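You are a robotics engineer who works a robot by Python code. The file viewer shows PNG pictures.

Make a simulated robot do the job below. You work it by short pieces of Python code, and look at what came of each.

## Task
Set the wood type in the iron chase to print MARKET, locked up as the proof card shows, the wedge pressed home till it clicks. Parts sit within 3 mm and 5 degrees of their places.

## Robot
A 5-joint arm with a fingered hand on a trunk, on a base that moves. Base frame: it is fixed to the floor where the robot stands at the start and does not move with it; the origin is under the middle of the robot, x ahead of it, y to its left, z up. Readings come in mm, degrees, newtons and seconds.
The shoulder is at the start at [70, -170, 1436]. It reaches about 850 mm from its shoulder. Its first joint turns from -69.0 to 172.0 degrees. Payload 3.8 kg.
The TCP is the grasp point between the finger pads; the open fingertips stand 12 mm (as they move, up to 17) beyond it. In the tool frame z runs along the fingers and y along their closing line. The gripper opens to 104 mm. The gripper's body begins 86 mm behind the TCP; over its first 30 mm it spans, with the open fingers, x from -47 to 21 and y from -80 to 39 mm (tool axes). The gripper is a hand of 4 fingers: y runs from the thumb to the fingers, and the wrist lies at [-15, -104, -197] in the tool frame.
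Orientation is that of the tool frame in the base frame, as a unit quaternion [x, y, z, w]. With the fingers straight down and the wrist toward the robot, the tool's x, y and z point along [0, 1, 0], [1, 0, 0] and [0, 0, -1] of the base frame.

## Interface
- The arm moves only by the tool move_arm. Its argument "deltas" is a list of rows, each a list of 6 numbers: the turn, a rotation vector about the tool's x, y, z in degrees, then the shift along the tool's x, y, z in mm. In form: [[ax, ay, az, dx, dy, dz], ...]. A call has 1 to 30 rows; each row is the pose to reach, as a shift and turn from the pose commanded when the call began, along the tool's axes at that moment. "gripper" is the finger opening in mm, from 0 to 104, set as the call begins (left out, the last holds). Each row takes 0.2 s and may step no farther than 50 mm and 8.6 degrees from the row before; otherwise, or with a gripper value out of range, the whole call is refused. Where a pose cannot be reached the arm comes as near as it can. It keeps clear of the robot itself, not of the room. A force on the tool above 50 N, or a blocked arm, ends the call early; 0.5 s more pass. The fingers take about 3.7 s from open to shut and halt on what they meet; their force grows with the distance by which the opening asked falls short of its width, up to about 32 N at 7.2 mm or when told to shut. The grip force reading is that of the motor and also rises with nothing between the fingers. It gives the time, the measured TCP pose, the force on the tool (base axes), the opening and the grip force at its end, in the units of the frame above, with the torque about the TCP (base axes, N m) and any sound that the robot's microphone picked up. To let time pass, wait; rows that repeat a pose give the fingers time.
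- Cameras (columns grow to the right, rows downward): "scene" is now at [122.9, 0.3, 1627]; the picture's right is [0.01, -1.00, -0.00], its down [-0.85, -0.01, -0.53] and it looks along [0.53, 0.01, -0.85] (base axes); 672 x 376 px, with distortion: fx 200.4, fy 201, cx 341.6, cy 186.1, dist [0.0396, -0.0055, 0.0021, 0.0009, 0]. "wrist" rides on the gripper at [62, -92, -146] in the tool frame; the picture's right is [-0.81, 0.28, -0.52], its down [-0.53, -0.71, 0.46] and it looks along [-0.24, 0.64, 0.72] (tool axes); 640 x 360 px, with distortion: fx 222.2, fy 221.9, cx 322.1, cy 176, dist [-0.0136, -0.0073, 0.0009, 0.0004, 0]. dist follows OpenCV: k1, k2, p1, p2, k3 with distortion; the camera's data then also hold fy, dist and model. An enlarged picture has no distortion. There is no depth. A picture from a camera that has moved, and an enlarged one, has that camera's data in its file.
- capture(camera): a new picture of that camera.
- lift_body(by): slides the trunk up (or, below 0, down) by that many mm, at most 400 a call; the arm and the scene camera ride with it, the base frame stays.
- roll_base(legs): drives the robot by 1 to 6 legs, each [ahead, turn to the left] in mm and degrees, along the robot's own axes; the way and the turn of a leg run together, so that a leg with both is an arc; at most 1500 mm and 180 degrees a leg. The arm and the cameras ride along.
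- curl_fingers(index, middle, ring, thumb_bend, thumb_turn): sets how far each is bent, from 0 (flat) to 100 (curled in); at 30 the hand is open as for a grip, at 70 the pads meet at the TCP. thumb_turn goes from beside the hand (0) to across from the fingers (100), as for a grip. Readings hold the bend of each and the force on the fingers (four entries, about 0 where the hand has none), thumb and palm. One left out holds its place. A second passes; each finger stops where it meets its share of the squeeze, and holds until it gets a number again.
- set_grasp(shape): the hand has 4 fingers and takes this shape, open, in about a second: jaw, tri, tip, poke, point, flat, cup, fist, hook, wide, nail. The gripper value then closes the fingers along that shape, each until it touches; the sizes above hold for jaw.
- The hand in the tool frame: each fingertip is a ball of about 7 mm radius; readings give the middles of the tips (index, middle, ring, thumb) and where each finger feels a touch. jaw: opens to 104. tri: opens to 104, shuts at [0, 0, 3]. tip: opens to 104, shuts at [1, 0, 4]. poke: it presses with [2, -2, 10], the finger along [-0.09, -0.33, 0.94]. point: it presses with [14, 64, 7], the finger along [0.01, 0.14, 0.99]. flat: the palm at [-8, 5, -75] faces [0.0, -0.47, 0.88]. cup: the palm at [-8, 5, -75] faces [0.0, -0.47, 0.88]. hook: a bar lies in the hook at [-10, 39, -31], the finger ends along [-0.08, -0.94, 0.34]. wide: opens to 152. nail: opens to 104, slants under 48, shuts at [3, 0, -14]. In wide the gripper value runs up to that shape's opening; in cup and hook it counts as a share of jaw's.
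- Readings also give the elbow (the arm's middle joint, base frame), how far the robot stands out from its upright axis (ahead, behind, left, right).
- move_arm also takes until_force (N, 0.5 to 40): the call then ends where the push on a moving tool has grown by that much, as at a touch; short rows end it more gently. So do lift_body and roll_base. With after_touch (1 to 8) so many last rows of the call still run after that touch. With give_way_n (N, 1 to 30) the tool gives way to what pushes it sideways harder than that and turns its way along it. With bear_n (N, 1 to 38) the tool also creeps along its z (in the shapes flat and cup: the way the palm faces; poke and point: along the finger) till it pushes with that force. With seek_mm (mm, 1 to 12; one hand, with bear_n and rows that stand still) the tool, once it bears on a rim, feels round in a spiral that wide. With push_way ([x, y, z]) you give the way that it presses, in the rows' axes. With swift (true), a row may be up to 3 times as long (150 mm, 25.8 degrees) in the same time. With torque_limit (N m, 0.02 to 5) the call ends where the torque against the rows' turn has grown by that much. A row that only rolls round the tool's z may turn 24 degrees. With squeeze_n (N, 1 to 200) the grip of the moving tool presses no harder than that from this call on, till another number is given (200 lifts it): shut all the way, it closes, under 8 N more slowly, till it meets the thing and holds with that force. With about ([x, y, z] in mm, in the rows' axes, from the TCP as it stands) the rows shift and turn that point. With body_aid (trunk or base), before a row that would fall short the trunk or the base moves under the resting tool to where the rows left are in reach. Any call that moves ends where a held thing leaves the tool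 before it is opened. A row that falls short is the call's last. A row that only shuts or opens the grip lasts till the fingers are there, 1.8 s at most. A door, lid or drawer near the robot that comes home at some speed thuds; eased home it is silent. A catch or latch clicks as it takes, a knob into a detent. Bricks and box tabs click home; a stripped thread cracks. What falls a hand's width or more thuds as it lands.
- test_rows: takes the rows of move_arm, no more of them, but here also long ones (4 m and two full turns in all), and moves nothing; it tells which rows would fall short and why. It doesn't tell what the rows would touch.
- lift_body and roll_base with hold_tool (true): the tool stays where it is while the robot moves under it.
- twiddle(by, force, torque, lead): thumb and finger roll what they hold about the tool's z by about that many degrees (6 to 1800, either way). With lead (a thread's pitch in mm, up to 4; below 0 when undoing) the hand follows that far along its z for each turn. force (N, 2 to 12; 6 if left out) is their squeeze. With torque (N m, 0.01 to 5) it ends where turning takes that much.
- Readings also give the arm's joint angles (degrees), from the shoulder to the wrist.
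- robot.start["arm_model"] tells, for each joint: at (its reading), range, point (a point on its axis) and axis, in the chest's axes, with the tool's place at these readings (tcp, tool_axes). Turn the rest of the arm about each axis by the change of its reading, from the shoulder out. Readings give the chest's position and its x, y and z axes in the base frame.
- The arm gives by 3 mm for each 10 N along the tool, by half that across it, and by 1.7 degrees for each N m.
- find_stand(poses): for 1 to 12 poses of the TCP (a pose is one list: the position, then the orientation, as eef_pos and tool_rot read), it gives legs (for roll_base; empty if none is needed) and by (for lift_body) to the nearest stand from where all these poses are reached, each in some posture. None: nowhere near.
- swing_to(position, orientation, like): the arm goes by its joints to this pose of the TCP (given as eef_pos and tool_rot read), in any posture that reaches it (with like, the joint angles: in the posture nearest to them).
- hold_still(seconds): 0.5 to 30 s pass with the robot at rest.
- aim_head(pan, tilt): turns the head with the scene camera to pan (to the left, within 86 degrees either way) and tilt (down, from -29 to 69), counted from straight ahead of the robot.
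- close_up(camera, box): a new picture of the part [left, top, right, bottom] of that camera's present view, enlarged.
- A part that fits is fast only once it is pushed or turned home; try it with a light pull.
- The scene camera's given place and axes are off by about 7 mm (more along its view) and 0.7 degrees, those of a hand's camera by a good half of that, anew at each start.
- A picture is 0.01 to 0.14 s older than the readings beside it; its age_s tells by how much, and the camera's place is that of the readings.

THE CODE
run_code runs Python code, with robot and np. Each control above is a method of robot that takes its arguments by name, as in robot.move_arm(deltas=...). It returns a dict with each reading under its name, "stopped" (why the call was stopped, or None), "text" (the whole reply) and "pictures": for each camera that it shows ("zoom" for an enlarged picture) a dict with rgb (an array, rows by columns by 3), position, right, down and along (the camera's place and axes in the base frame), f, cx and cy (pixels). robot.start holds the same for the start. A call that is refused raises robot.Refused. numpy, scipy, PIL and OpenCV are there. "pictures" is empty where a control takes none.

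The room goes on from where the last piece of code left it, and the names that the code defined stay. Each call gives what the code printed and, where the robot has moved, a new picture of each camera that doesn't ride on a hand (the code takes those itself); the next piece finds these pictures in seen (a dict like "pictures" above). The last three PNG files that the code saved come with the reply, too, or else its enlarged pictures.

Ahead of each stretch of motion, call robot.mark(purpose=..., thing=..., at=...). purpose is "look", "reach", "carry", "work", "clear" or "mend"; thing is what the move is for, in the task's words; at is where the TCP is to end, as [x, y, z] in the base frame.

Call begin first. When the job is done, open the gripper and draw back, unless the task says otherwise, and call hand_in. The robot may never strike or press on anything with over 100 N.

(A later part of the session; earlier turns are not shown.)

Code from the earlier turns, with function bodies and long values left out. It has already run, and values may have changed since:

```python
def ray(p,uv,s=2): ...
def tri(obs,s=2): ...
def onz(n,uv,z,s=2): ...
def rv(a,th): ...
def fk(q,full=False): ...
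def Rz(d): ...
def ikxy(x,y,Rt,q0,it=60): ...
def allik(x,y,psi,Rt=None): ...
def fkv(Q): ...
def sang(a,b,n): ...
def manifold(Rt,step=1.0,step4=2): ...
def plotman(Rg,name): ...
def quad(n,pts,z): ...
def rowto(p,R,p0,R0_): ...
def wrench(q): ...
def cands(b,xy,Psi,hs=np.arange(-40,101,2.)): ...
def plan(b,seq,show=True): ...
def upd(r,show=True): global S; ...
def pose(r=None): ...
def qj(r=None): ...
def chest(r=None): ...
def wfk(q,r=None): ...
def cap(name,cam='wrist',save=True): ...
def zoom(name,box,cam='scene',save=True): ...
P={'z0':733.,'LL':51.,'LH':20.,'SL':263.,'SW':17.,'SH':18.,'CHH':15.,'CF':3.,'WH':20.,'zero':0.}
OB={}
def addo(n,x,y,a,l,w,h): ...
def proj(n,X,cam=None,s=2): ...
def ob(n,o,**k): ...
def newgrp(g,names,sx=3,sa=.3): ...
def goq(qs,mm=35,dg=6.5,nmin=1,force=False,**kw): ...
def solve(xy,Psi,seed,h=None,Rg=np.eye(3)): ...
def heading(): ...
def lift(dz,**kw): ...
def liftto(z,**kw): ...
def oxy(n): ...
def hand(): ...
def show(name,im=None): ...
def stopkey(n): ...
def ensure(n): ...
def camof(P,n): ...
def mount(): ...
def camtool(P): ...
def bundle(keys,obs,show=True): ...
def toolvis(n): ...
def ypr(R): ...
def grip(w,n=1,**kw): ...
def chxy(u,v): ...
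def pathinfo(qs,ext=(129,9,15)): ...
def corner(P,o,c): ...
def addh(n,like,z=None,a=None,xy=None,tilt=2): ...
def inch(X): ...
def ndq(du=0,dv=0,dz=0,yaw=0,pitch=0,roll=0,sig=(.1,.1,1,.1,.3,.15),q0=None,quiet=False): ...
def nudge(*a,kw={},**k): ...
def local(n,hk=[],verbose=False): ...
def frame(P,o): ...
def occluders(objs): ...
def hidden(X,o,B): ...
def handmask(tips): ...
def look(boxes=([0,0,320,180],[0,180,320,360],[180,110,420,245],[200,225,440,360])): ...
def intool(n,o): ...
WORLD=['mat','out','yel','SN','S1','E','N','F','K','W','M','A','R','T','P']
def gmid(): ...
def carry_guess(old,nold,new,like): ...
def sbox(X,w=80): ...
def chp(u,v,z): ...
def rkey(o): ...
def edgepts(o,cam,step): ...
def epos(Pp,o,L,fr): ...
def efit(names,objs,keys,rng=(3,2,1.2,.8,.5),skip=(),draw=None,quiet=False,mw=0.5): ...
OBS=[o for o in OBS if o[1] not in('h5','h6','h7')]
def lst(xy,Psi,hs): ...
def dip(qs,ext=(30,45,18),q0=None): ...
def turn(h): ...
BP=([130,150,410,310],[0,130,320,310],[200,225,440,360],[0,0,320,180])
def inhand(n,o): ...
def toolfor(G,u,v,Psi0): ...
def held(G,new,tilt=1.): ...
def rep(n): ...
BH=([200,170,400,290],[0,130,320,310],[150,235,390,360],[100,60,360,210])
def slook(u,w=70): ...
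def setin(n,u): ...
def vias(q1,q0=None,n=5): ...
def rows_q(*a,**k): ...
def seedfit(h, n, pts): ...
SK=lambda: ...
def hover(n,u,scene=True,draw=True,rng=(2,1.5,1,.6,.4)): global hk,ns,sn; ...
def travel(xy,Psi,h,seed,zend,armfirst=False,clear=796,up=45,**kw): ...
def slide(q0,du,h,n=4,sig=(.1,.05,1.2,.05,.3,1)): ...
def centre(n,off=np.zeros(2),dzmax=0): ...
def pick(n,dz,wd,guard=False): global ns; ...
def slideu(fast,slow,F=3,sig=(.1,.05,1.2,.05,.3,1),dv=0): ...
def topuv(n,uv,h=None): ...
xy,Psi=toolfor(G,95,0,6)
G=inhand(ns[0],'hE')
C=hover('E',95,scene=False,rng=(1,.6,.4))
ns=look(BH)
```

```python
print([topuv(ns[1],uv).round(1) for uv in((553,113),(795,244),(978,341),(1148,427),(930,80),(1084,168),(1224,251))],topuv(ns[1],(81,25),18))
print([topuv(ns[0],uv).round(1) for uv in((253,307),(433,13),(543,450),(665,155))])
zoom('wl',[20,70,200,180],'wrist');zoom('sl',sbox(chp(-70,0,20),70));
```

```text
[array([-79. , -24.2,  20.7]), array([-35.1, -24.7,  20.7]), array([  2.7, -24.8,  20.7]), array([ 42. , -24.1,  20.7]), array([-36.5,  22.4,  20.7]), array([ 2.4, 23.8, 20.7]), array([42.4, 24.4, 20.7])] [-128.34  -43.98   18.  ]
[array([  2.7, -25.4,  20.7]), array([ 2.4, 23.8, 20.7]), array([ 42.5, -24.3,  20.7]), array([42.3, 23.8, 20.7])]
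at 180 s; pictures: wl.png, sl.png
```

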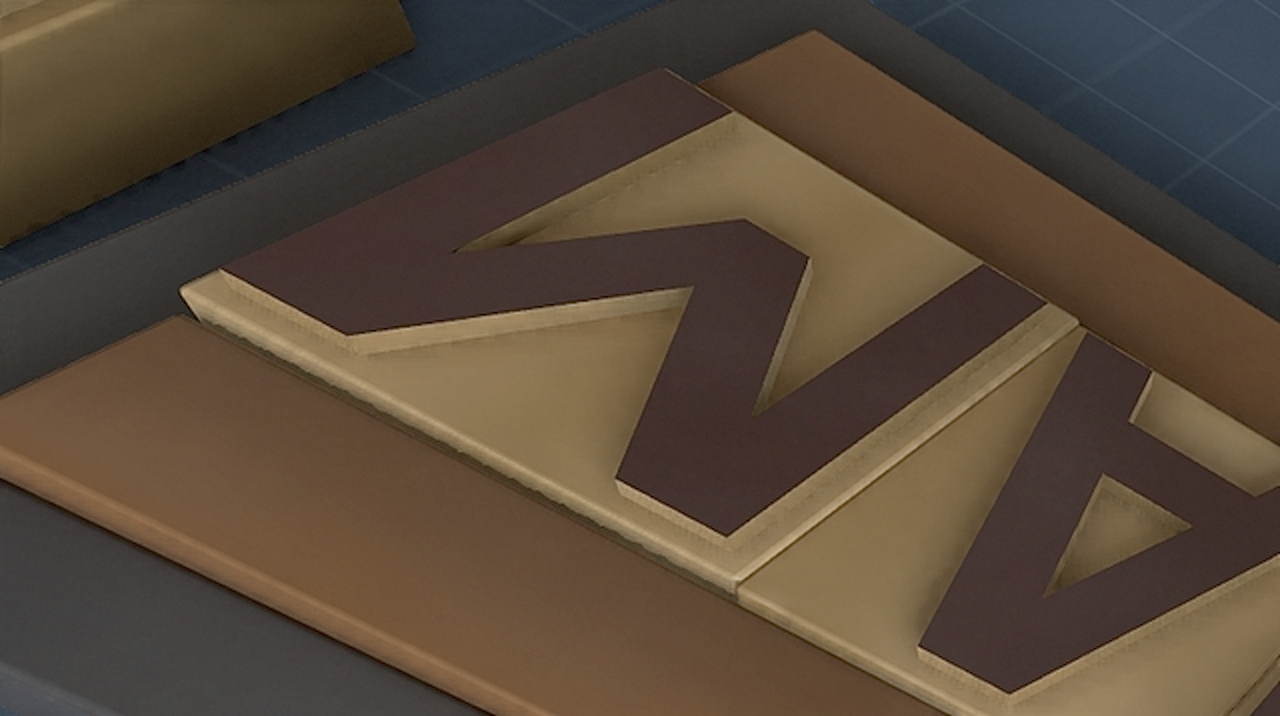

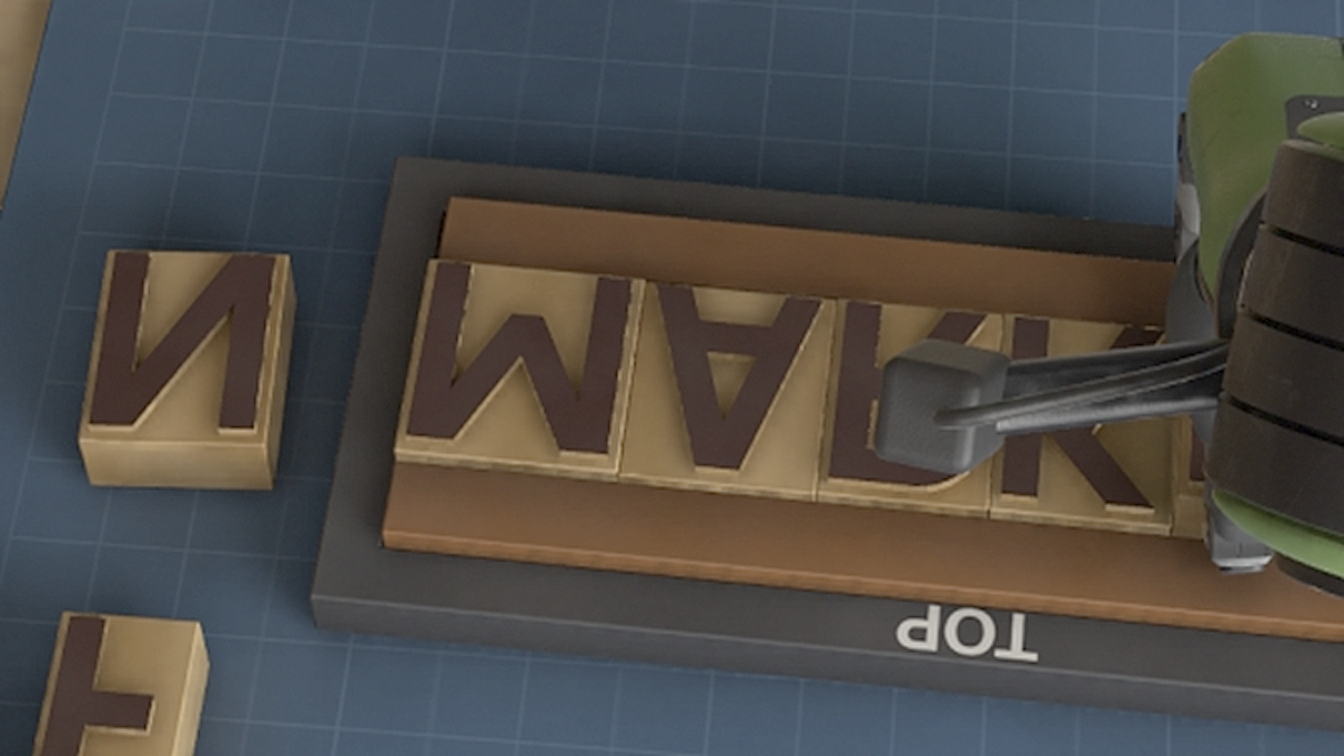

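```python
robot.mark(purpose='clear',thing='letter E',at=[748,-184,830])
grip(62);setin('R',-16.5);setin('K',22.5);setin('E',58.5)
ns=look(BH);efit(ns,WORLD,[],skip=SK(),rng=(3,2,1,.6));show(ns[0])
print('T');lst(oxy('T'),P['T.a']-90,np.arange(20,50,2.))
print('pT');lst(chxy(95,0),5.85,np.arange(30,66,4.))
```

```text
t 181.3 p [ 747.9 -183.3  785.6] ypr [5.27 0.08 0.08] q [-29.4  43.  101.9 -58.   81.8] F [0.5, -0.7, -0.8] w 62.4 base [202.5, -221.1, 60.5] stop: None {'mean force': [0.1, -0.15, -0.03], "joints allow a turn about the tool's z of": [0.0, 0.0]}
tips [[8.3, 38.0, 4.2], [-8.5, 37.7, 4.0], [-24.7, -6.9, -56.1], [-0.3, -38.0, 2.9]] bend [46.0, 46.0, 95.0, 46.0, 100.0] ff [0.0, 0.1, 0.0, 0.0, 0.1, 0.0] grip 0.1 M [-0.04, -0.01, 0.0]
fit {'out': (147, 0.23), 'yel': (6, 0.19), 'SN': (75, 0.18), 'SF': (49, 0.72), 'mat': (9, 0.68)}
w@181.3 [-0.02, -0.05, -0.02, -0.17, -0.71, 0.31]
tool u,v,z [56.51  0.44 33.42] [5.31 0.14 0.12]
T
   [  28.   -4.   29.   89. -107.  125. -546.    8.] w [ 0.1   0.3  -0.18] [-0.92 -0.01  0.18] 118
   [  30.   -5.   29.   82. -101.  128. -582.   14.] w [ 0.08  0.28 -0.19] [-0.92 -0.04  0.2 ] 112
   [  32.   -5.   28.   74.  -94.  129. -614.   21.] w [ 0.07  0.25 -0.21] [-0.91 -0.07  0.22] 106
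pT
   [  34.   -5.   21.  105.  -69.   36. -496.   39.] w [ 0.12 -0.28  0.11] [0.65 0.52 0.44] 114
   [  38.   -9.   24.  101.  -63.   42. -526.   43.] w [ 0.14 -0.24  0.13] [0.59 0.62 0.41] 112
   [  42.  -12.   28.   99.  -59.   49. -545.   45.] w [ 0.16 -0.21  0.14] [0.52 0.71 0.37] 109
   [  46.  -16.   31.   98.  -56.   56. -557.   46.] w [ 0.18 -0.17  0.15] [0.44 0.79 0.32] 106
   [  50.  -21.   35.   97.  -54.   64. -562.   45.] w [ 0.2  -0.13  0.15] [0.34 0.86 0.25] 103
   [  54.  -26.   39.   98.  -53.   72. -563.   40.] w [ 0.22 -0.08  0.16] [0.23 0.92 0.18] 98
   [  58.  -32.   45.  100.  -52.   82. -557.   34.] w [ 0.23 -0.02  0.15] [0.08 0.95 0.08] 91
   [  62.  -40.   52.  103.  -52.   94. -543.   26.] w [0.24 0.06 0.13] [-0.11  0.95 -0.04] 79
at 181 s; pictures: scene, w40a.png
```

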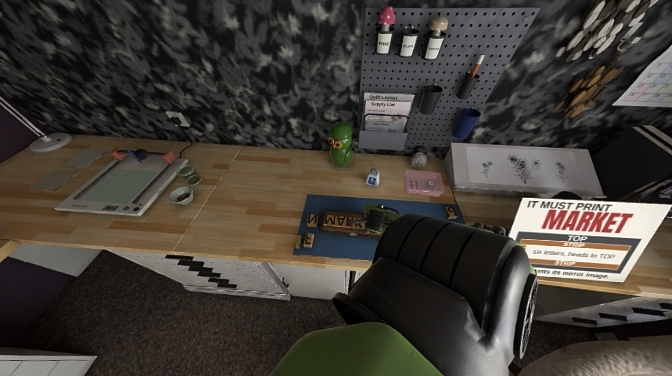

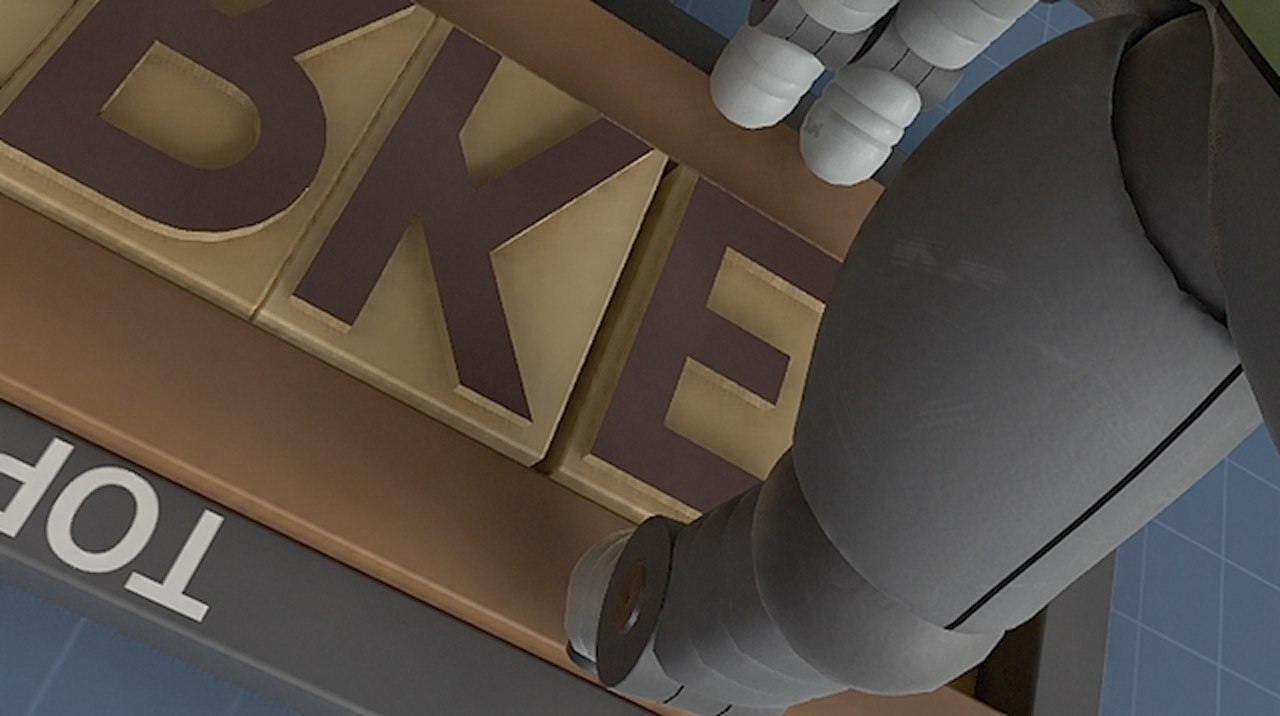

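```python
setin('E',62)
robot.mark(purpose='reach',thing='letter T',at=[*map(float,oxy('T')),769])
travel(oxy('T'),P['T.a']-90,30.5,[-5,29,82,-101,128],806,up=35,gripper=62);hand()
ns=look(BP);efit(ns,WORLD,[],draw=ns[:1],rng=(4,3,2,1,.6),skip=SK());intool(ns[0],'T');
zoom('sl2',sbox(chp(0,0,20),90));
```

```text
q [ -4.8   28.41  79.65 -99.08 127.99] z -590.2501601853675 low -608.2501860700936 tilt 3.2733873423721604 lift 68.85018607009351
t 182.7 p [ 748.  -184.6  855. ] ypr [5.27 0.08 0.08] q [-29.7  43.2 102.2 -58.2  82.1] F [-0.3, -1.0, -0.3] w 62.5 base [202.5, -221.1, 60.5] stop: None {}
t 184.7 p [ 693.4 -459.6  855.2] ypr [-24.65   0.03   0.16] q [-29.6  43.2 102.2 -58.1  82.1] F [0.1, 0.6, -0.5] w 62.5 base [200.9, -216.6, 30.5] stop: None {}
t 187.4 p [ 677.1 -471.   810.5] ypr [-101.25    0.23   -0.02] q [ -4.6  28.4  79.3 -98.7 128. ] F [-0.5, -0.7, -0.6] w 62.5 base [200.9, -216.6, 30.5] stop: None {"joints allow a turn about the tool's z of": [0.0, 0.0]}
tips [[8.3, 38.0, 4.2], [-8.4, 38.1, 4.1], [-24.7, -6.9, -56.1], [-0.3, -38.0, 2.9]] bend [46.0, 46.0, 95.0, 46.0, 100.0] ff [0.1, 0.1, 0.0, 0.0, 0.1, 0.1] grip 0.0 M [0.01, 0.03, 0.0]
fit {'T': (104, 0.3), 'mat': (49, 0.78), 'P': (38, 0.8)}
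w@187.4 [-0.04, 0.02, -0.08, 0.9, 0.7, -3.38]
tool u,v,z [337.14 -96.12  54.53] [-101.33   -0.01    0.17]
T top centre in tool [-4.84 -0.73 37.81] dyaw 0.07 world offset [ -4.5    1.64 -37.83]
at 187 s; pictures: scene, w41a.png, sl2.png
```

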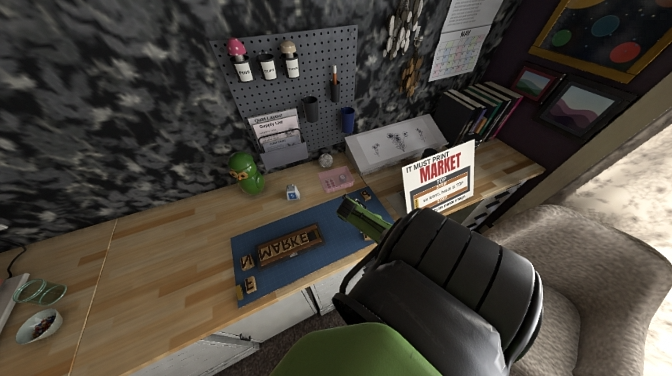

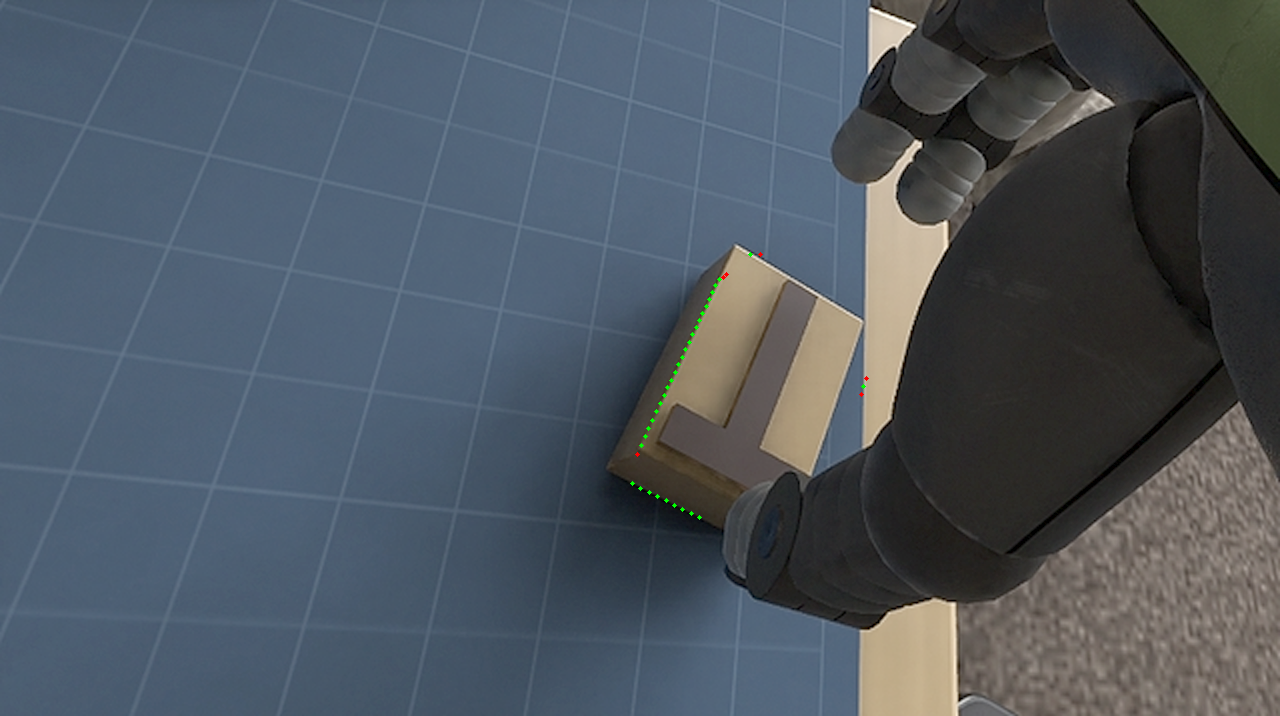

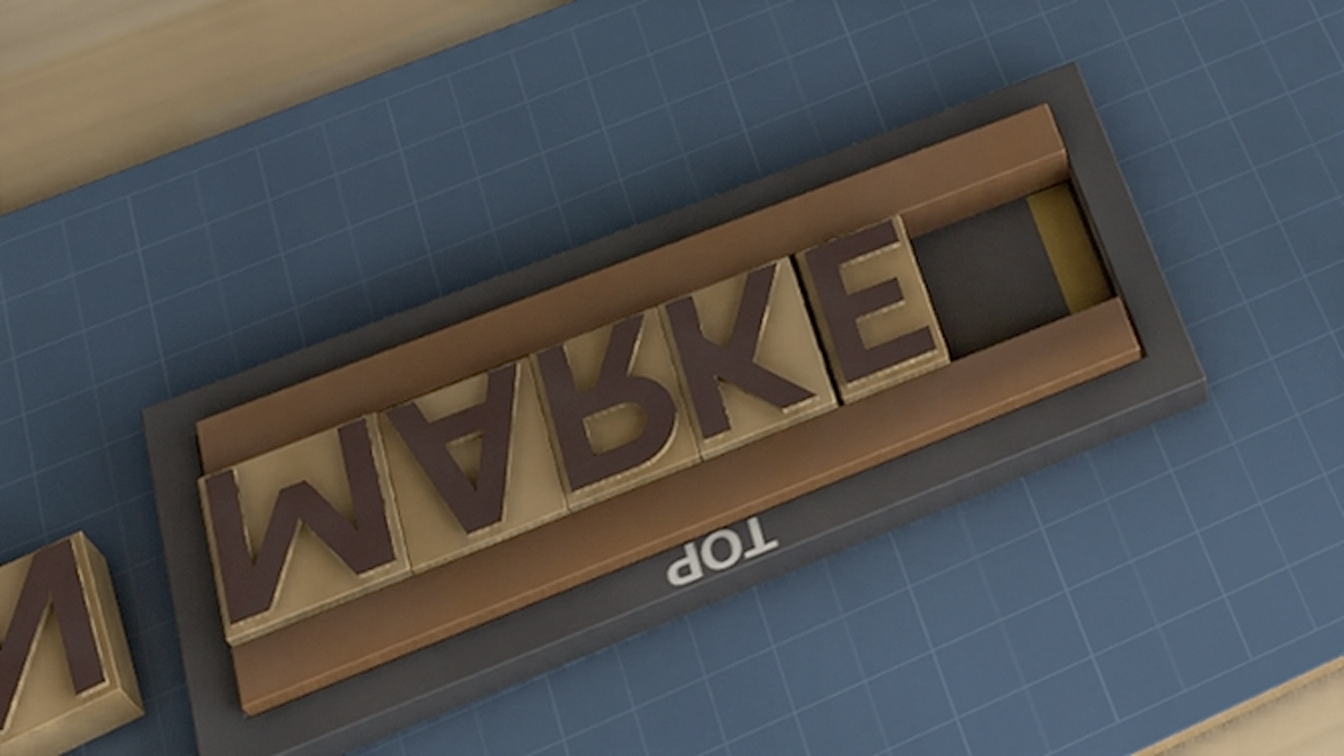

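```python
ob(ns[0],'T',FR=(734,243),NR=(863,321),FL=(633,453),FLb=(607,470),FRb=(700,276));local(ns[0])
efit(ns,WORLD,[],rng=(1.5,1,.6),skip=SK());d,dy=intool(ns[0],'T')
```

```text
rms 1.92 worst ('w41a', 'T', 'FL') 3.9 camcorr [0.03, 0.01, -0.02, -2.68, 2.02, 0.48] tool u,v,z [335.39 -99.44  58.3 ] [-101.26    0.05    0.16]
fit {'mat': (58, 0.11), 'T': (153, 0.18), 'P': (65, 0.07)}
w@187.4 [0.06, 0.06, 0.05, -2.56, 2.39, 0.33]
tool u,v,z [335.04 -99.32  58.17] [-101.2     0.07    0.11]
T top centre in tool [-1.14  0.39 41.47] dyaw -0.06 world offset [ -1.1   -0.12 -41.47]
at 187 s; pictures: none, as the robot has not moved
```

```python
Gpre=inhand(ns[0],'T')
lift(-41.9);grip(0,squeeze_n=10);print(gmid());assert abs(gmid()[1]-60.5)<2.5
G=(np.array([Gpre[0][0],gmid()[0],19.8]),Gpre[1],Gpre[2]);WORLD.remove('T')
xy,Psi=toolfor(G,99,1,6)
robot.mark(purpose='carry',thing='letter T',at=[*map(float,xy),785])
travel(xy,Psi-0.3,44,[-14,30,99,-57,52],798,up=45);hand();print(gmid())
C=hover('T',99,scene=False,rng=(2.5,2,1.5,1,.6,.4))
```

```text
t 188.5 p [ 677.1 -470.   769.2] ypr [-101.25    0.34   -0.03] q [ -4.6  28.4  79.  -98.5 127.9] F [-0.7, -0.3, -0.8] w 62.5 base [200.9, -216.6, 30.5] stop: None {}
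t 190.0 p [ 677.2 -470.   768.9] ypr [-101.25    0.34   -0.03] q [ -4.6  28.4  78.9 -98.4 127.9] F [-0.2, 0.4, -0.8] w 44.7 base [200.9, -216.6, 30.5] stop: None {'mean force': [0.22, -0.04, -0.15], 'touch': [[7.8, 23.7, 4.4], [-9.0, 23.9, 4.8], None, [-0.5, -25.3, 2.8]], "joints allow a turn about the tool's z of": [0.0, 0.0]}
tips [[8.0, 29.0, 3.1], [-8.3, 28.6, 4.1], [-26.0, -7.1, -61.0], [-0.3, -32.5, 3.2]] bend [53.0, 54.0, 99.0, 53.0, 100.0] ff [5.1, 4.6, 0.1, 0.1, 9.8, 0.0] grip 10.1 M [0.0, 0.0, 0.03]
(np.float64(-1.8499999999999996), np.float64(61.3), np.float64(-1.40574926104633))
q [-13.9   29.44  96.54 -56.02  52.48] z -557.3249732127193 low -610.9471936362106 tilt 6.989310817719009 lift 45.94719363621061
t 191.1 p [ 676.6 -471.4  814.1] ypr [-101.25    0.22   -0.14] q [ -4.7  28.5  79.2 -98.7 127.9] F [0.1, 0.6, 0.5] w 44.2 base [200.9, -216.6, 30.5] stop: None {'touch': [[9.3, 23.7, 4.3], [-9.3, 23.8, 4.5], None, [0.6, -25.5, 3.1]]}
t 192.6 p [ 720.7 -357.3  814.8] ypr [-88.28  -0.     0.11] q [ -4.6  28.4  79.3 -98.8 127.9] F [0.6, 0.2, 0.2] w 44.2 base [200.4, -221.4, 43.6] stop: None {'touch': [[9.4, 23.6, 4.1], [-9.8, 24.2, 4.1], None, [-0.1, -26.0, 2.9]]}
t 195.6 p [ 751.8 -226.9  851.5] ypr [ 5.43 -0.08  0.08] q [-13.8  29.3  97.4 -56.6  52.1] F [0.3, 0.2, 0.8] w 44.2 base [200.4, -221.4, 43.6] stop: None {'touch': [[9.3, 24.5, 4.5], [-8.8, 24.3, 4.7], None, [-0.2, -25.9, 2.8]], "joints allow a turn about the tool's z of": [0.0, 0.0]}
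t 196.8 p [ 753.  -226.8  797.9] ypr [ 5.43 -0.08 -0.08] q [-13.8  29.3  97.3 -56.6  52. ] F [0.5, -1.0, -1.0] w 44.2 base [200.4, -221.4, 43.6] stop: None {'touch': [[9.1, 24.3, 4.2], [-9.2, 24.3, 4.2], None, [0.2, -26.6, 2.9]]}
tips [[8.2, 29.2, 4.3], [-8.3, 28.6, 4.1], [-25.2, -4.8, -66.6], [-0.3, -32.5, 3.2]] bend [53.0, 53.0, 100.0, 53.0, 100.0] ff [4.8, 4.7, 0.0, 0.0, 9.5, 0.0] grip 10.4 M [-0.01, 0.01, -0.03]
(np.float64(-1.8000000000000007), np.float64(61.4), np.float64(-2.0825652797308774))
fit {'out': (116, 0.16), 'SN': (73, 0.15), 'SF': (57, 0.3), 'hT': (86, 0.14), 'mat': (12, 0.68)}
w@196.8 [-0.01, -0.06, 0.04, -0.36, -0.34, 0.11]
tool u,v,z [100.72   1.9   45.01] [ 5.44 -0.22  0.  ]
hT centre u,v,z [101.97   0.86  25.21] yaw -0.53 pitch,roll [-0.16 -0.16] sd [0.14, 0.08, 0.2, 0.12]
    corners [[83.8, -24.0, 25.1], [84.3, 26.1, 25.2], [120.1, 25.7, 25.3], [119.7, -24.3, 25.2]]
at 197 s; pictures: scene, w42a.png
```

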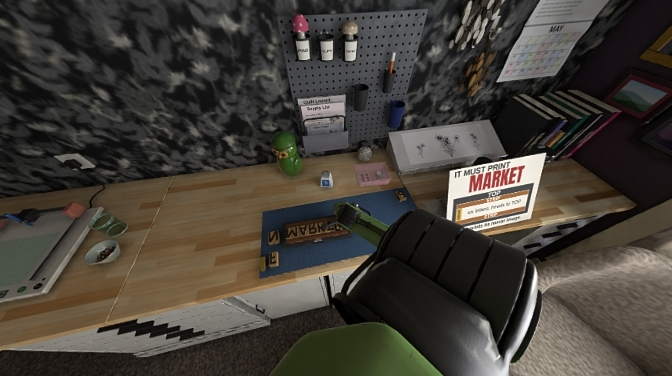

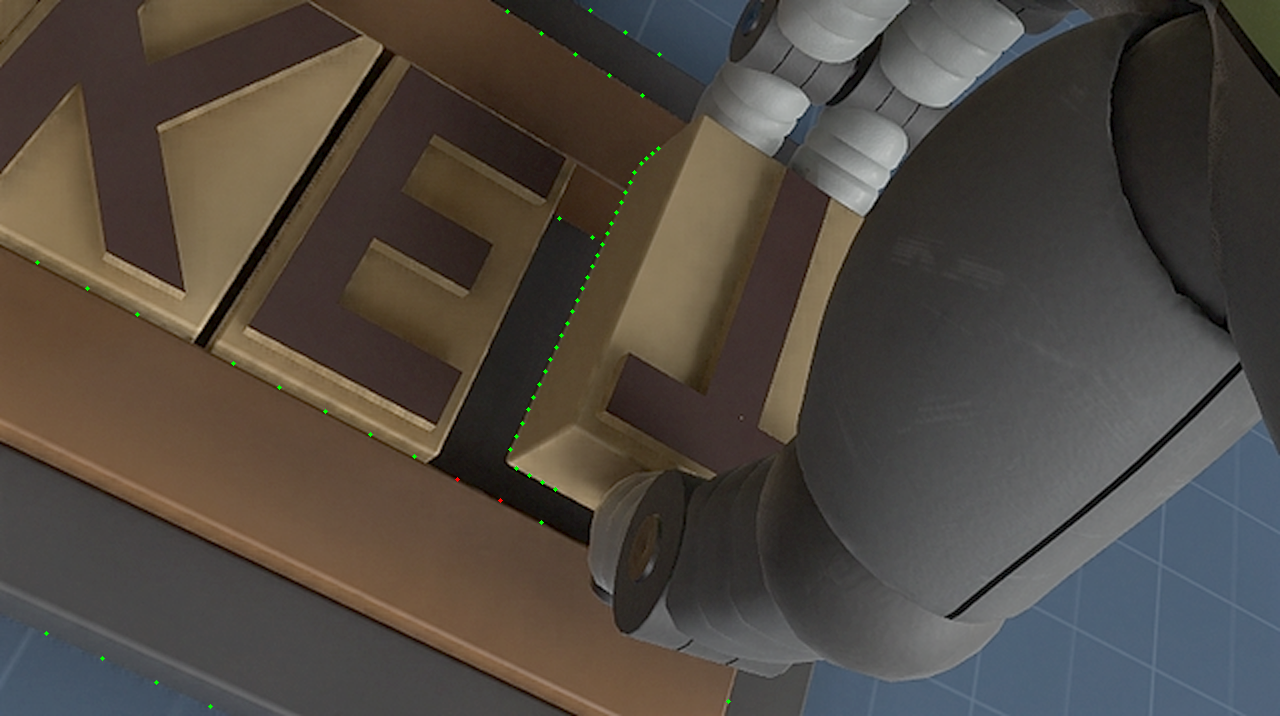

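```python
G=inhand(ns[0],'hT');print([topuv(ns[0],uv).round(1) for uv in((200,333),(216,342),(440,452),(577,165))])
nudge(-2.5,-0.9,0,0.5,0,0,sig=(.5,.05,1,.05,.3,.3))
C=hover('T',99,scene=False,rng=(1,.6,.4))
assert C[:,1].max()<25.6 and C[:,1].min()>-25.65 and C[:,0].min()>78.5
r=lift(-(inch(toolvis(ns[0])[0])[2]-31.9),until_force=4);hand()
assert r['stopped'] is None
d=C[:,0].mean()-92.6
slideu(d-4,4,F=3.5,sig=(.1,.05,.4,.05,.5,1))
ns=look(BH);efit(ns,WORLD,[],skip=SK(),rng=(3,2,1,.6));show(ns[0])
```

```text
[array([ 43. , -25.5,  20.7]), array([ 45.2, -25.6,  20.7]), array([ 76.7, -24.9,  20.7]), array([76.8, 23.3, 20.7])]
nudge u,v,z,yaw,pitch,roll [-2.5 -0.9  0.   0.5  0.   0. ] dq [ 0.07 -0.28  0.12  0.06 -0.61]
t 197.3 p [ 752.2 -223.6  799.1] ypr [6. 0. 0.] q [-13.7  29.   97.2 -56.4  51.4] F [0.6, -0.2, -0.8] w 44.2 base [200.4, -221.4, 43.6] stop: None {'touch': [[8.6, 24.1, 3.4], [-8.7, 24.1, 4.5], None, [0.3, -26.4, 3.2]], "joints allow a turn about the tool's z of": [0.0, 0.0]}
fit {'out': (120, 0.19), 'SN': (71, 0.21), 'SF': (51, 0.32), 'hT': (86, 0.13), 'mat': (11, 0.65)}
w@197.3 [-0.02, -0.06, 0.11, -0.22, -0.28, -1.0]
tool u,v,z [98.08  1.58 44.89] [ 5.92 -0.22 -0.08]
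hT centre u,v,z [99.35  0.51 25.11] yaw -0.07 pitch,roll [-0.04 -0.17] sd [0.14, 0.08, 0.2, 0.11]
    corners [[81.4, -24.5, 25.0], [81.5, 25.6, 25.1], [117.3, 25.5, 25.2], [117.2, -24.5, 25.1]]
t 198.7 p [ 752.2 -224.2  785.1] ypr [6. 0. 0.] q [-13.6  28.9  97.1 -56.4  51.3] F [0.2, 0.2, -0.6] w 44.8 base [200.4, -221.4, 43.6] stop: None {'touch': [[8.5, 22.8, 3.9], [-7.8, 22.7, 4.3], None, [-0.4, -26.6, 2.9]]}
tips [[7.8, 27.7, 3.1], [-8.3, 27.0, 3.8], [-25.2, -4.8, -66.6], [-0.3, -32.5, 3.2]] bend [54.0, 54.0, 100.0, 53.0, 100.0] ff [4.6, 5.6, 0.0, 0.0, 10.1, 0.1] grip 9.6 M [-0.01, 0.0, 0.01]
nudge u,v,z,yaw,pitch,roll [-6.75  0.    0.01  0.    0.17  0.49] dq [ 0.67 -0.77 -0.12 -0.27 -0.45]
t 200.1 p [ 751.8 -217.2  784.8] ypr [6.   0.31 0.34] q [-12.8  28.1  97.  -56.9  50.5] F [0.3, -0.2, -0.4] w 44.9 base [200.4, -221.4, 43.6] stop: None {'touch': [[8.0, 23.1, 4.3], [-8.1, 22.6, 3.0], None, [0.8, -27.5, 3.0]], "joints allow a turn about the tool's z of": [0.0, 0.0]}
tips [[7.8, 27.7, 3.1], [-8.2, 28.5, 3.0], [-25.2, -4.8, -66.6], [-0.3, -32.5, 3.2]] bend [54.0, 54.0, 100.0, 53.0, 100.0] ff [4.8, 4.8, 0.0, 0.0, 9.7, 0.0] grip 10.1 M [-0.01, -0.04, -0.05]
moved [-7.    0.32 -0.3 ]
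fit {'out': (116, 0.23), 'SN': (66, 0.14), 'SF': (42, 0.26), 'mat': (9, 1.07)}
w@200.1 [0.02, -0.07, -0.04, -0.26, 0.03, -0.55]
tool u,v,z [91.2   1.37 31.58] [6.08 0.27 0.19]
at 200 s; pictures: scene, w43a.png, w44a.png
```

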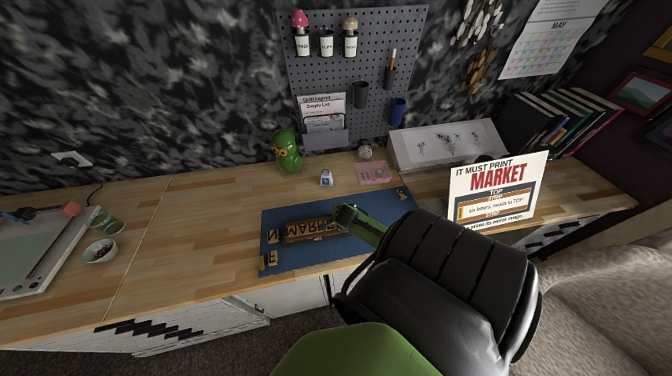

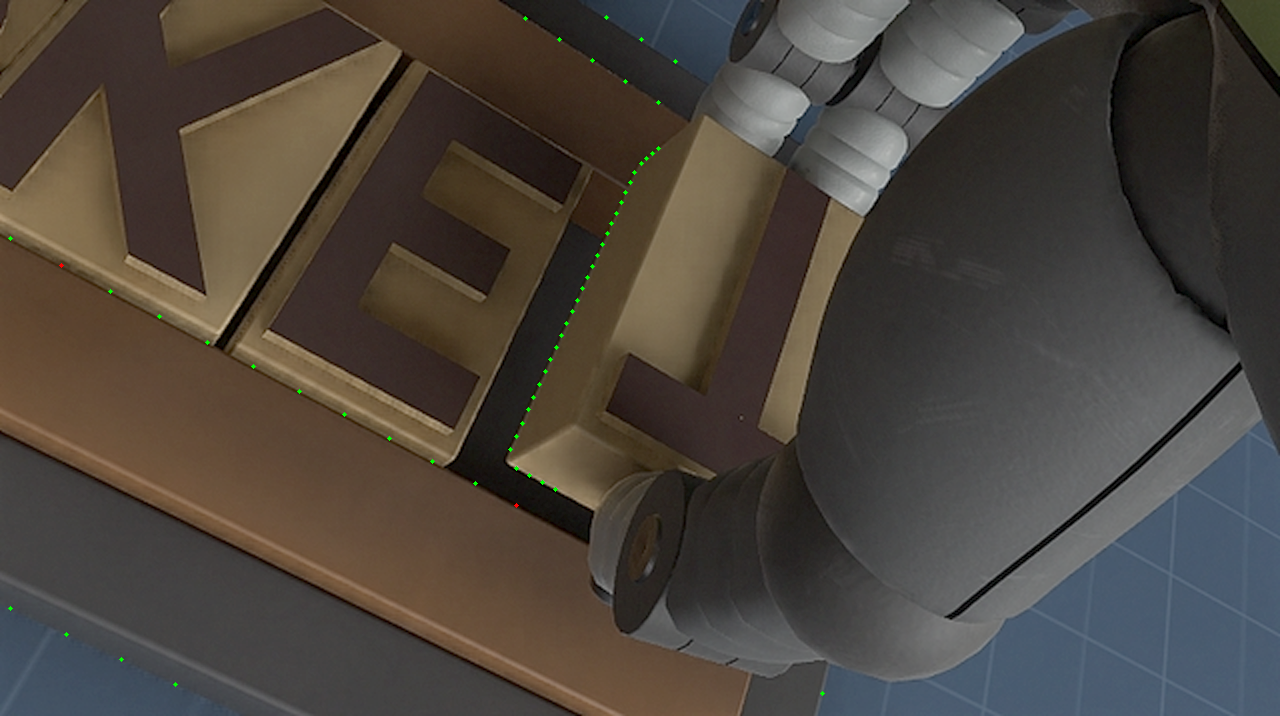

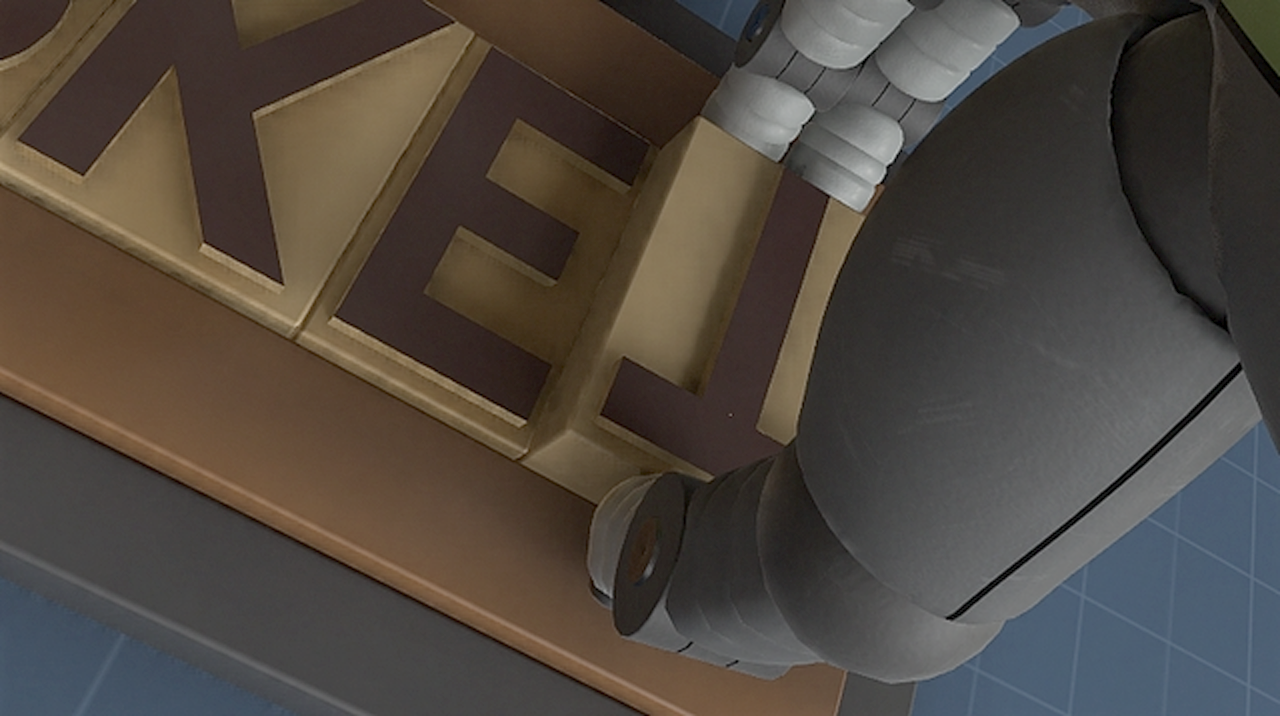

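```python
robot.mark(purpose='clear',thing='letter T',at=[752,-217,830])
grip(62);setin('E',58.5);setin('T',92.5)
ns=look(BH);efit(ns,WORLD,[],skip=SK(),rng=(3,2,1,.6));show(ns[0])
P['Wb.w']=10.;P['Wc.h']=7.;OB['Wb']=('W','W.l','Wb.w','zero');OB['Wc']=('W','W.l','W.w','Wc.h')
ob('wW','W',FL=(684,72),FR=(848,166),NR=(554,576),NL=(357,476));ob('wW','Wb',NL=(368,604),NR=(482,659));ob('wW','Wc',NL=(341,546),NR=(535,638))
bundle(['W.x','W.y','W.a','W.l','W.w','WH','Wb.w','Wc.h'],[o for o in OBS if o[1][0]=='W'])
print('W');lst(oxy('W'),P['W.a'],np.arange(76,110,4.))
print('pW');lst(chxy(120,0),5.85,np.arange(30,66,4.))
```

```text
t 201.6 p [ 751.8 -217.1  785. ] ypr [6.   0.31 0.34] q [-12.8  28.1  97.  -56.9  50.5] F [0.7, -0.7, -0.7] w 61.5 base [200.4, -221.4, 43.6] stop: None {'mean force': [0.26, -0.39, -0.03], "joints allow a turn about the tool's z of": [0.0, 0.0]}
tips [[8.3, 37.9, 4.1], [-10.0, 38.8, 3.9], [-24.9, -7.5, -56.1], [-0.6, -37.8, 2.7]] bend [46.0, 46.0, 95.0, 47.0, 99.0] ff [0.1, 0.1, 0.0, 0.0, 0.0, 0.1] grip 0.2 M [0.02, 0.01, 0.01]
fit {'out': (112, 0.21), 'SN': (62, 0.15), 'SF': (42, 0.25), 'mat': (9, 1.06)}
w@201.6 [0.02, -0.07, -0.04, -0.25, 0.12, -0.51]
tool u,v,z [91.1   1.43 31.74] [6.08 0.25 0.19]
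{'L': 0.89, 's1': 1.44, 'w1c': 0.94, 'wW': 1.16}
{'W.x': (614.48, 0.0), 'W.y': (79.91, 0.0), 'W.a': (9.88, 0.1), 'W.l': (47.5, 0.1), 'W.w': (15.73, 0.1), 'WH': (20.92, 0.1), 'Wb.w': (9.72, 0.1), 'Wc.h': (8.27, 0.2)}
W
   [  88.  -21.   40.  123.  -99.   94. -448.   16.] w [ 0.34 -0.15  0.23] [0.07 0.89 0.1 ] 91
   [  92.  -26.   41.  118.  -93.  101. -484.   22.] w [ 0.32 -0.09  0.25] [-0.04  0.91  0.03] 91
   [  96.  -30.   42.  113.  -87.  107. -514.   28.] w [ 0.3  -0.04  0.26] [-0.14  0.91 -0.04] 92
   [ 100.  -34.   42.  109.  -82.  112. -540.   32.] w [0.28 0.01 0.26] [-0.23  0.89 -0.1 ] 93
   [ 104.  -37.   42.  104.  -78.  117. -562.   29.] w [0.26 0.05 0.25] [-0.32  0.86 -0.15] 96
   [ 108.  -40.   42.  100.  -74.  122. -581.   26.] w [0.24 0.09 0.24] [-0.39  0.83 -0.2 ] 98
pW
   [  30.   -4.   18.   99.  -62.   31. -526.   41.] w [ 0.11 -0.27  0.09] [0.68 0.47 0.47] 119
   [  34.   -7.   21.   95.  -57.   37. -553.   44.] w [ 0.13 -0.24  0.11] [0.64 0.56 0.44] 117
   [  38.  -10.   25.   93.  -53.   43. -570.   48.] w [ 0.15 -0.21  0.12] [0.58 0.65 0.41] 115
   [  42.  -14.   28.   92.  -51.   50. -579.   51.] w [ 0.17 -0.18  0.13] [0.5  0.73 0.36] 112
   [  46.  -18.   32.   92.  -49.   57. -582.   48.] w [ 0.19 -0.14  0.13] [0.42 0.81 0.3 ] 108
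   [  50.  -23.   36.   94.  -49.   65. -580.   43.] w [ 0.21 -0.1   0.14] [0.31 0.88 0.23] 104
   [  54.  -29.   41.   96.  -49.   75. -571.   37.] w [ 0.23 -0.04  0.14] [0.17 0.94 0.15] 97
   [  58.  -37.   49.  100.  -49.   87. -554.   29.] w [0.24 0.03 0.12] [-0.01  0.96  0.02] 86
at 202 s; pictures: scene, w45a.png
```

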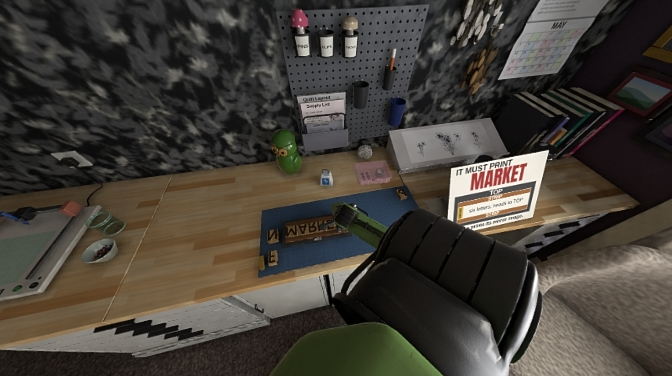

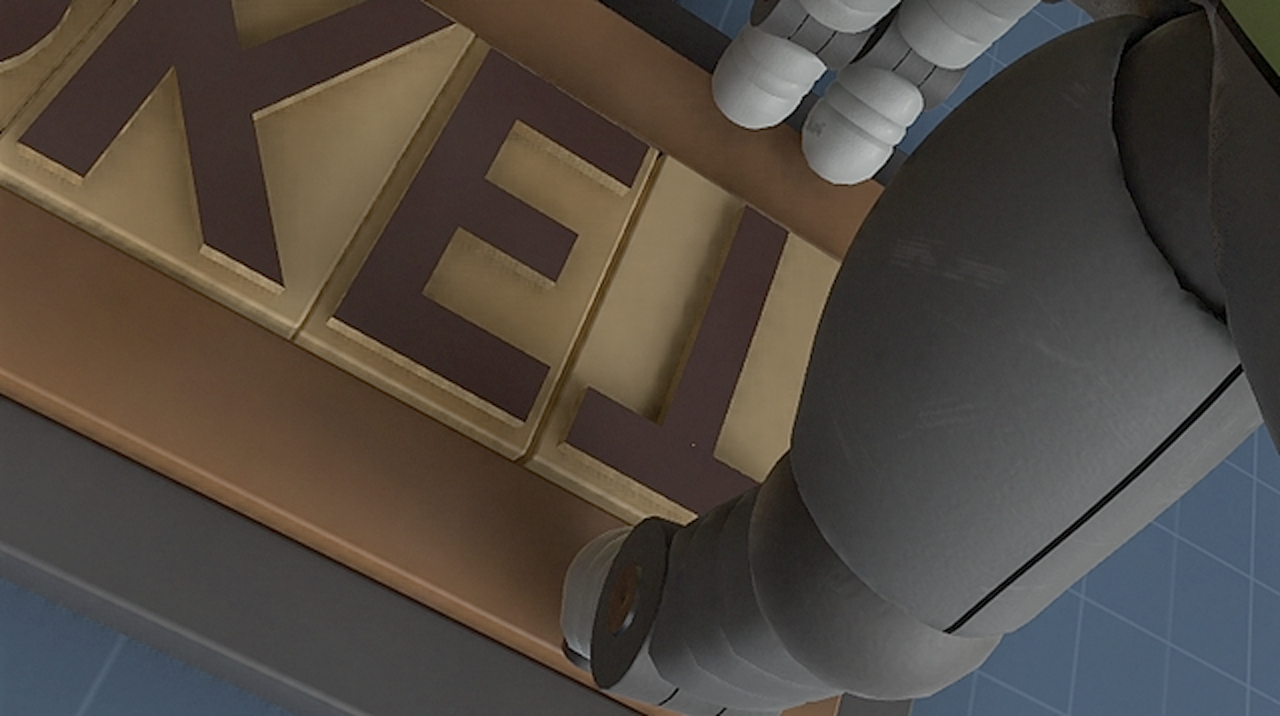

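```python
setin('T',93.1)
robot.mark(purpose='reach',thing='wedge',at=[*map(float,oxy('W')),769])
q,z=solve(oxy('W'),P['W.a'],[-26,41,118,-93,101],94);via=vias(q);print(dip(via+[q]),z,chest()[0])
lift(max(35,800-dip(via+[q])[0]-chest()[0][2]))
upd(robot.set_grasp(shape='tip'));hand()
turn(94)
q,z=solve(oxy('W')-Rz(10)[:2,1]*1.0,P['W.a'],q);via=vias(q);assert dip(via+[q])[0]+chest()[0][2]>785
goq(via+[q],gripper=62);liftto(803);hand()
ns=look(BP);efit(ns,WORLD,[],draw=ns[:1],rng=(4,3,2,1,.6),skip=SK()[1:]);intool(ns[0],'W');
```

```text
(np.float64(-573.03128798127), np.float64(2.7069041556974263)) -499.9858823966967 [ 200.3 -220.9 1340. ]
t 202.7 p [ 752.6 -218.1  818.2] ypr [6.   0.14 0.33] q [-12.9  28.2  97.  -56.9  50.6] F [-0.6, -0.5, -0.1] w 61.5 base [200.4, -221.4, 43.6] stop: None {}
t 203.6 p [ 752.3 -218.2  818.6] ypr [6.   0.23 0.26] q [-12.9  28.2  97.1 -57.   50.6] F [-0.2, 0.6, 0.0] w 102.8 base [200.4, -221.4, 43.6] stop: None {}
tips [[0.9, 57.8, 3.3], [-9.0, -3.7, -41.4], [-25.1, -6.8, -54.7], [-0.5, -59.3, 2.5]] bend [30.0, 90.0, 95.0, 30.0, 97.0] ff [0.0, 0.0, 0.0, 0.0, 0.0, 0.0] grip 0.1 M [-0.03, 0.0, 0.0]
t 206.3 p [548.8 208.1 819.7] ypr [56.65  0.1   0.33] q [-12.9  28.2  97.1 -57.   50.6] F [-0.2, 0.2, 0.0] w 102.0 base [199.5, -217.9, 93.8] stop: None {}
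t 208.5 p [615.7  78.7 871.4] ypr [10.07 -0.09  0.07] q [-28.6  41.8 115.3 -89.3 103.8] F [0.5, 0.0, 0.0] w 63.9 base [199.5, -217.9, 93.7] stop: None {"joints allow a turn about the tool's z of": [10.0, -40.0]}
t 209.8 p [615.   79.5 804.9] ypr [ 9.98 -0.09  0.07] q [-28.8  41.8 115.4 -89.3 103.9] F [0.1, -0.5, 0.2] w 63.9 base [199.5, -217.9, 93.7] stop: None {}
tips [[0.6, 37.9, 3.7], [-9.2, -4.2, -46.9], [-25.1, -6.8, -54.7], [0.0, -38.7, 3.0]] bend [45.0, 93.0, 95.0, 46.0, 100.0] ff [0.1, 0.0, 0.1, 0.1, 0.1, 0.0] grip 0.1 M [0.02, 0.0, -0.02]
fit {'mat': (79, 0.23), 'out': (15, 0.65), 'F': (39, 0.18), 'W': (65, 0.12)}
w@209.8 [-0.05, -0.01, -0.03, -1.05, -0.74, -0.77]
tool u,v,z [-217.05 -104.49   51.22] [ 9.94 -0.09 -0.09]
W top centre in tool [ 1.68  0.26 34.3 ] dyaw -0.06 world offset [  0.02   1.65 -34.3 ]
at 210 s; pictures: scene, w46a.png
```

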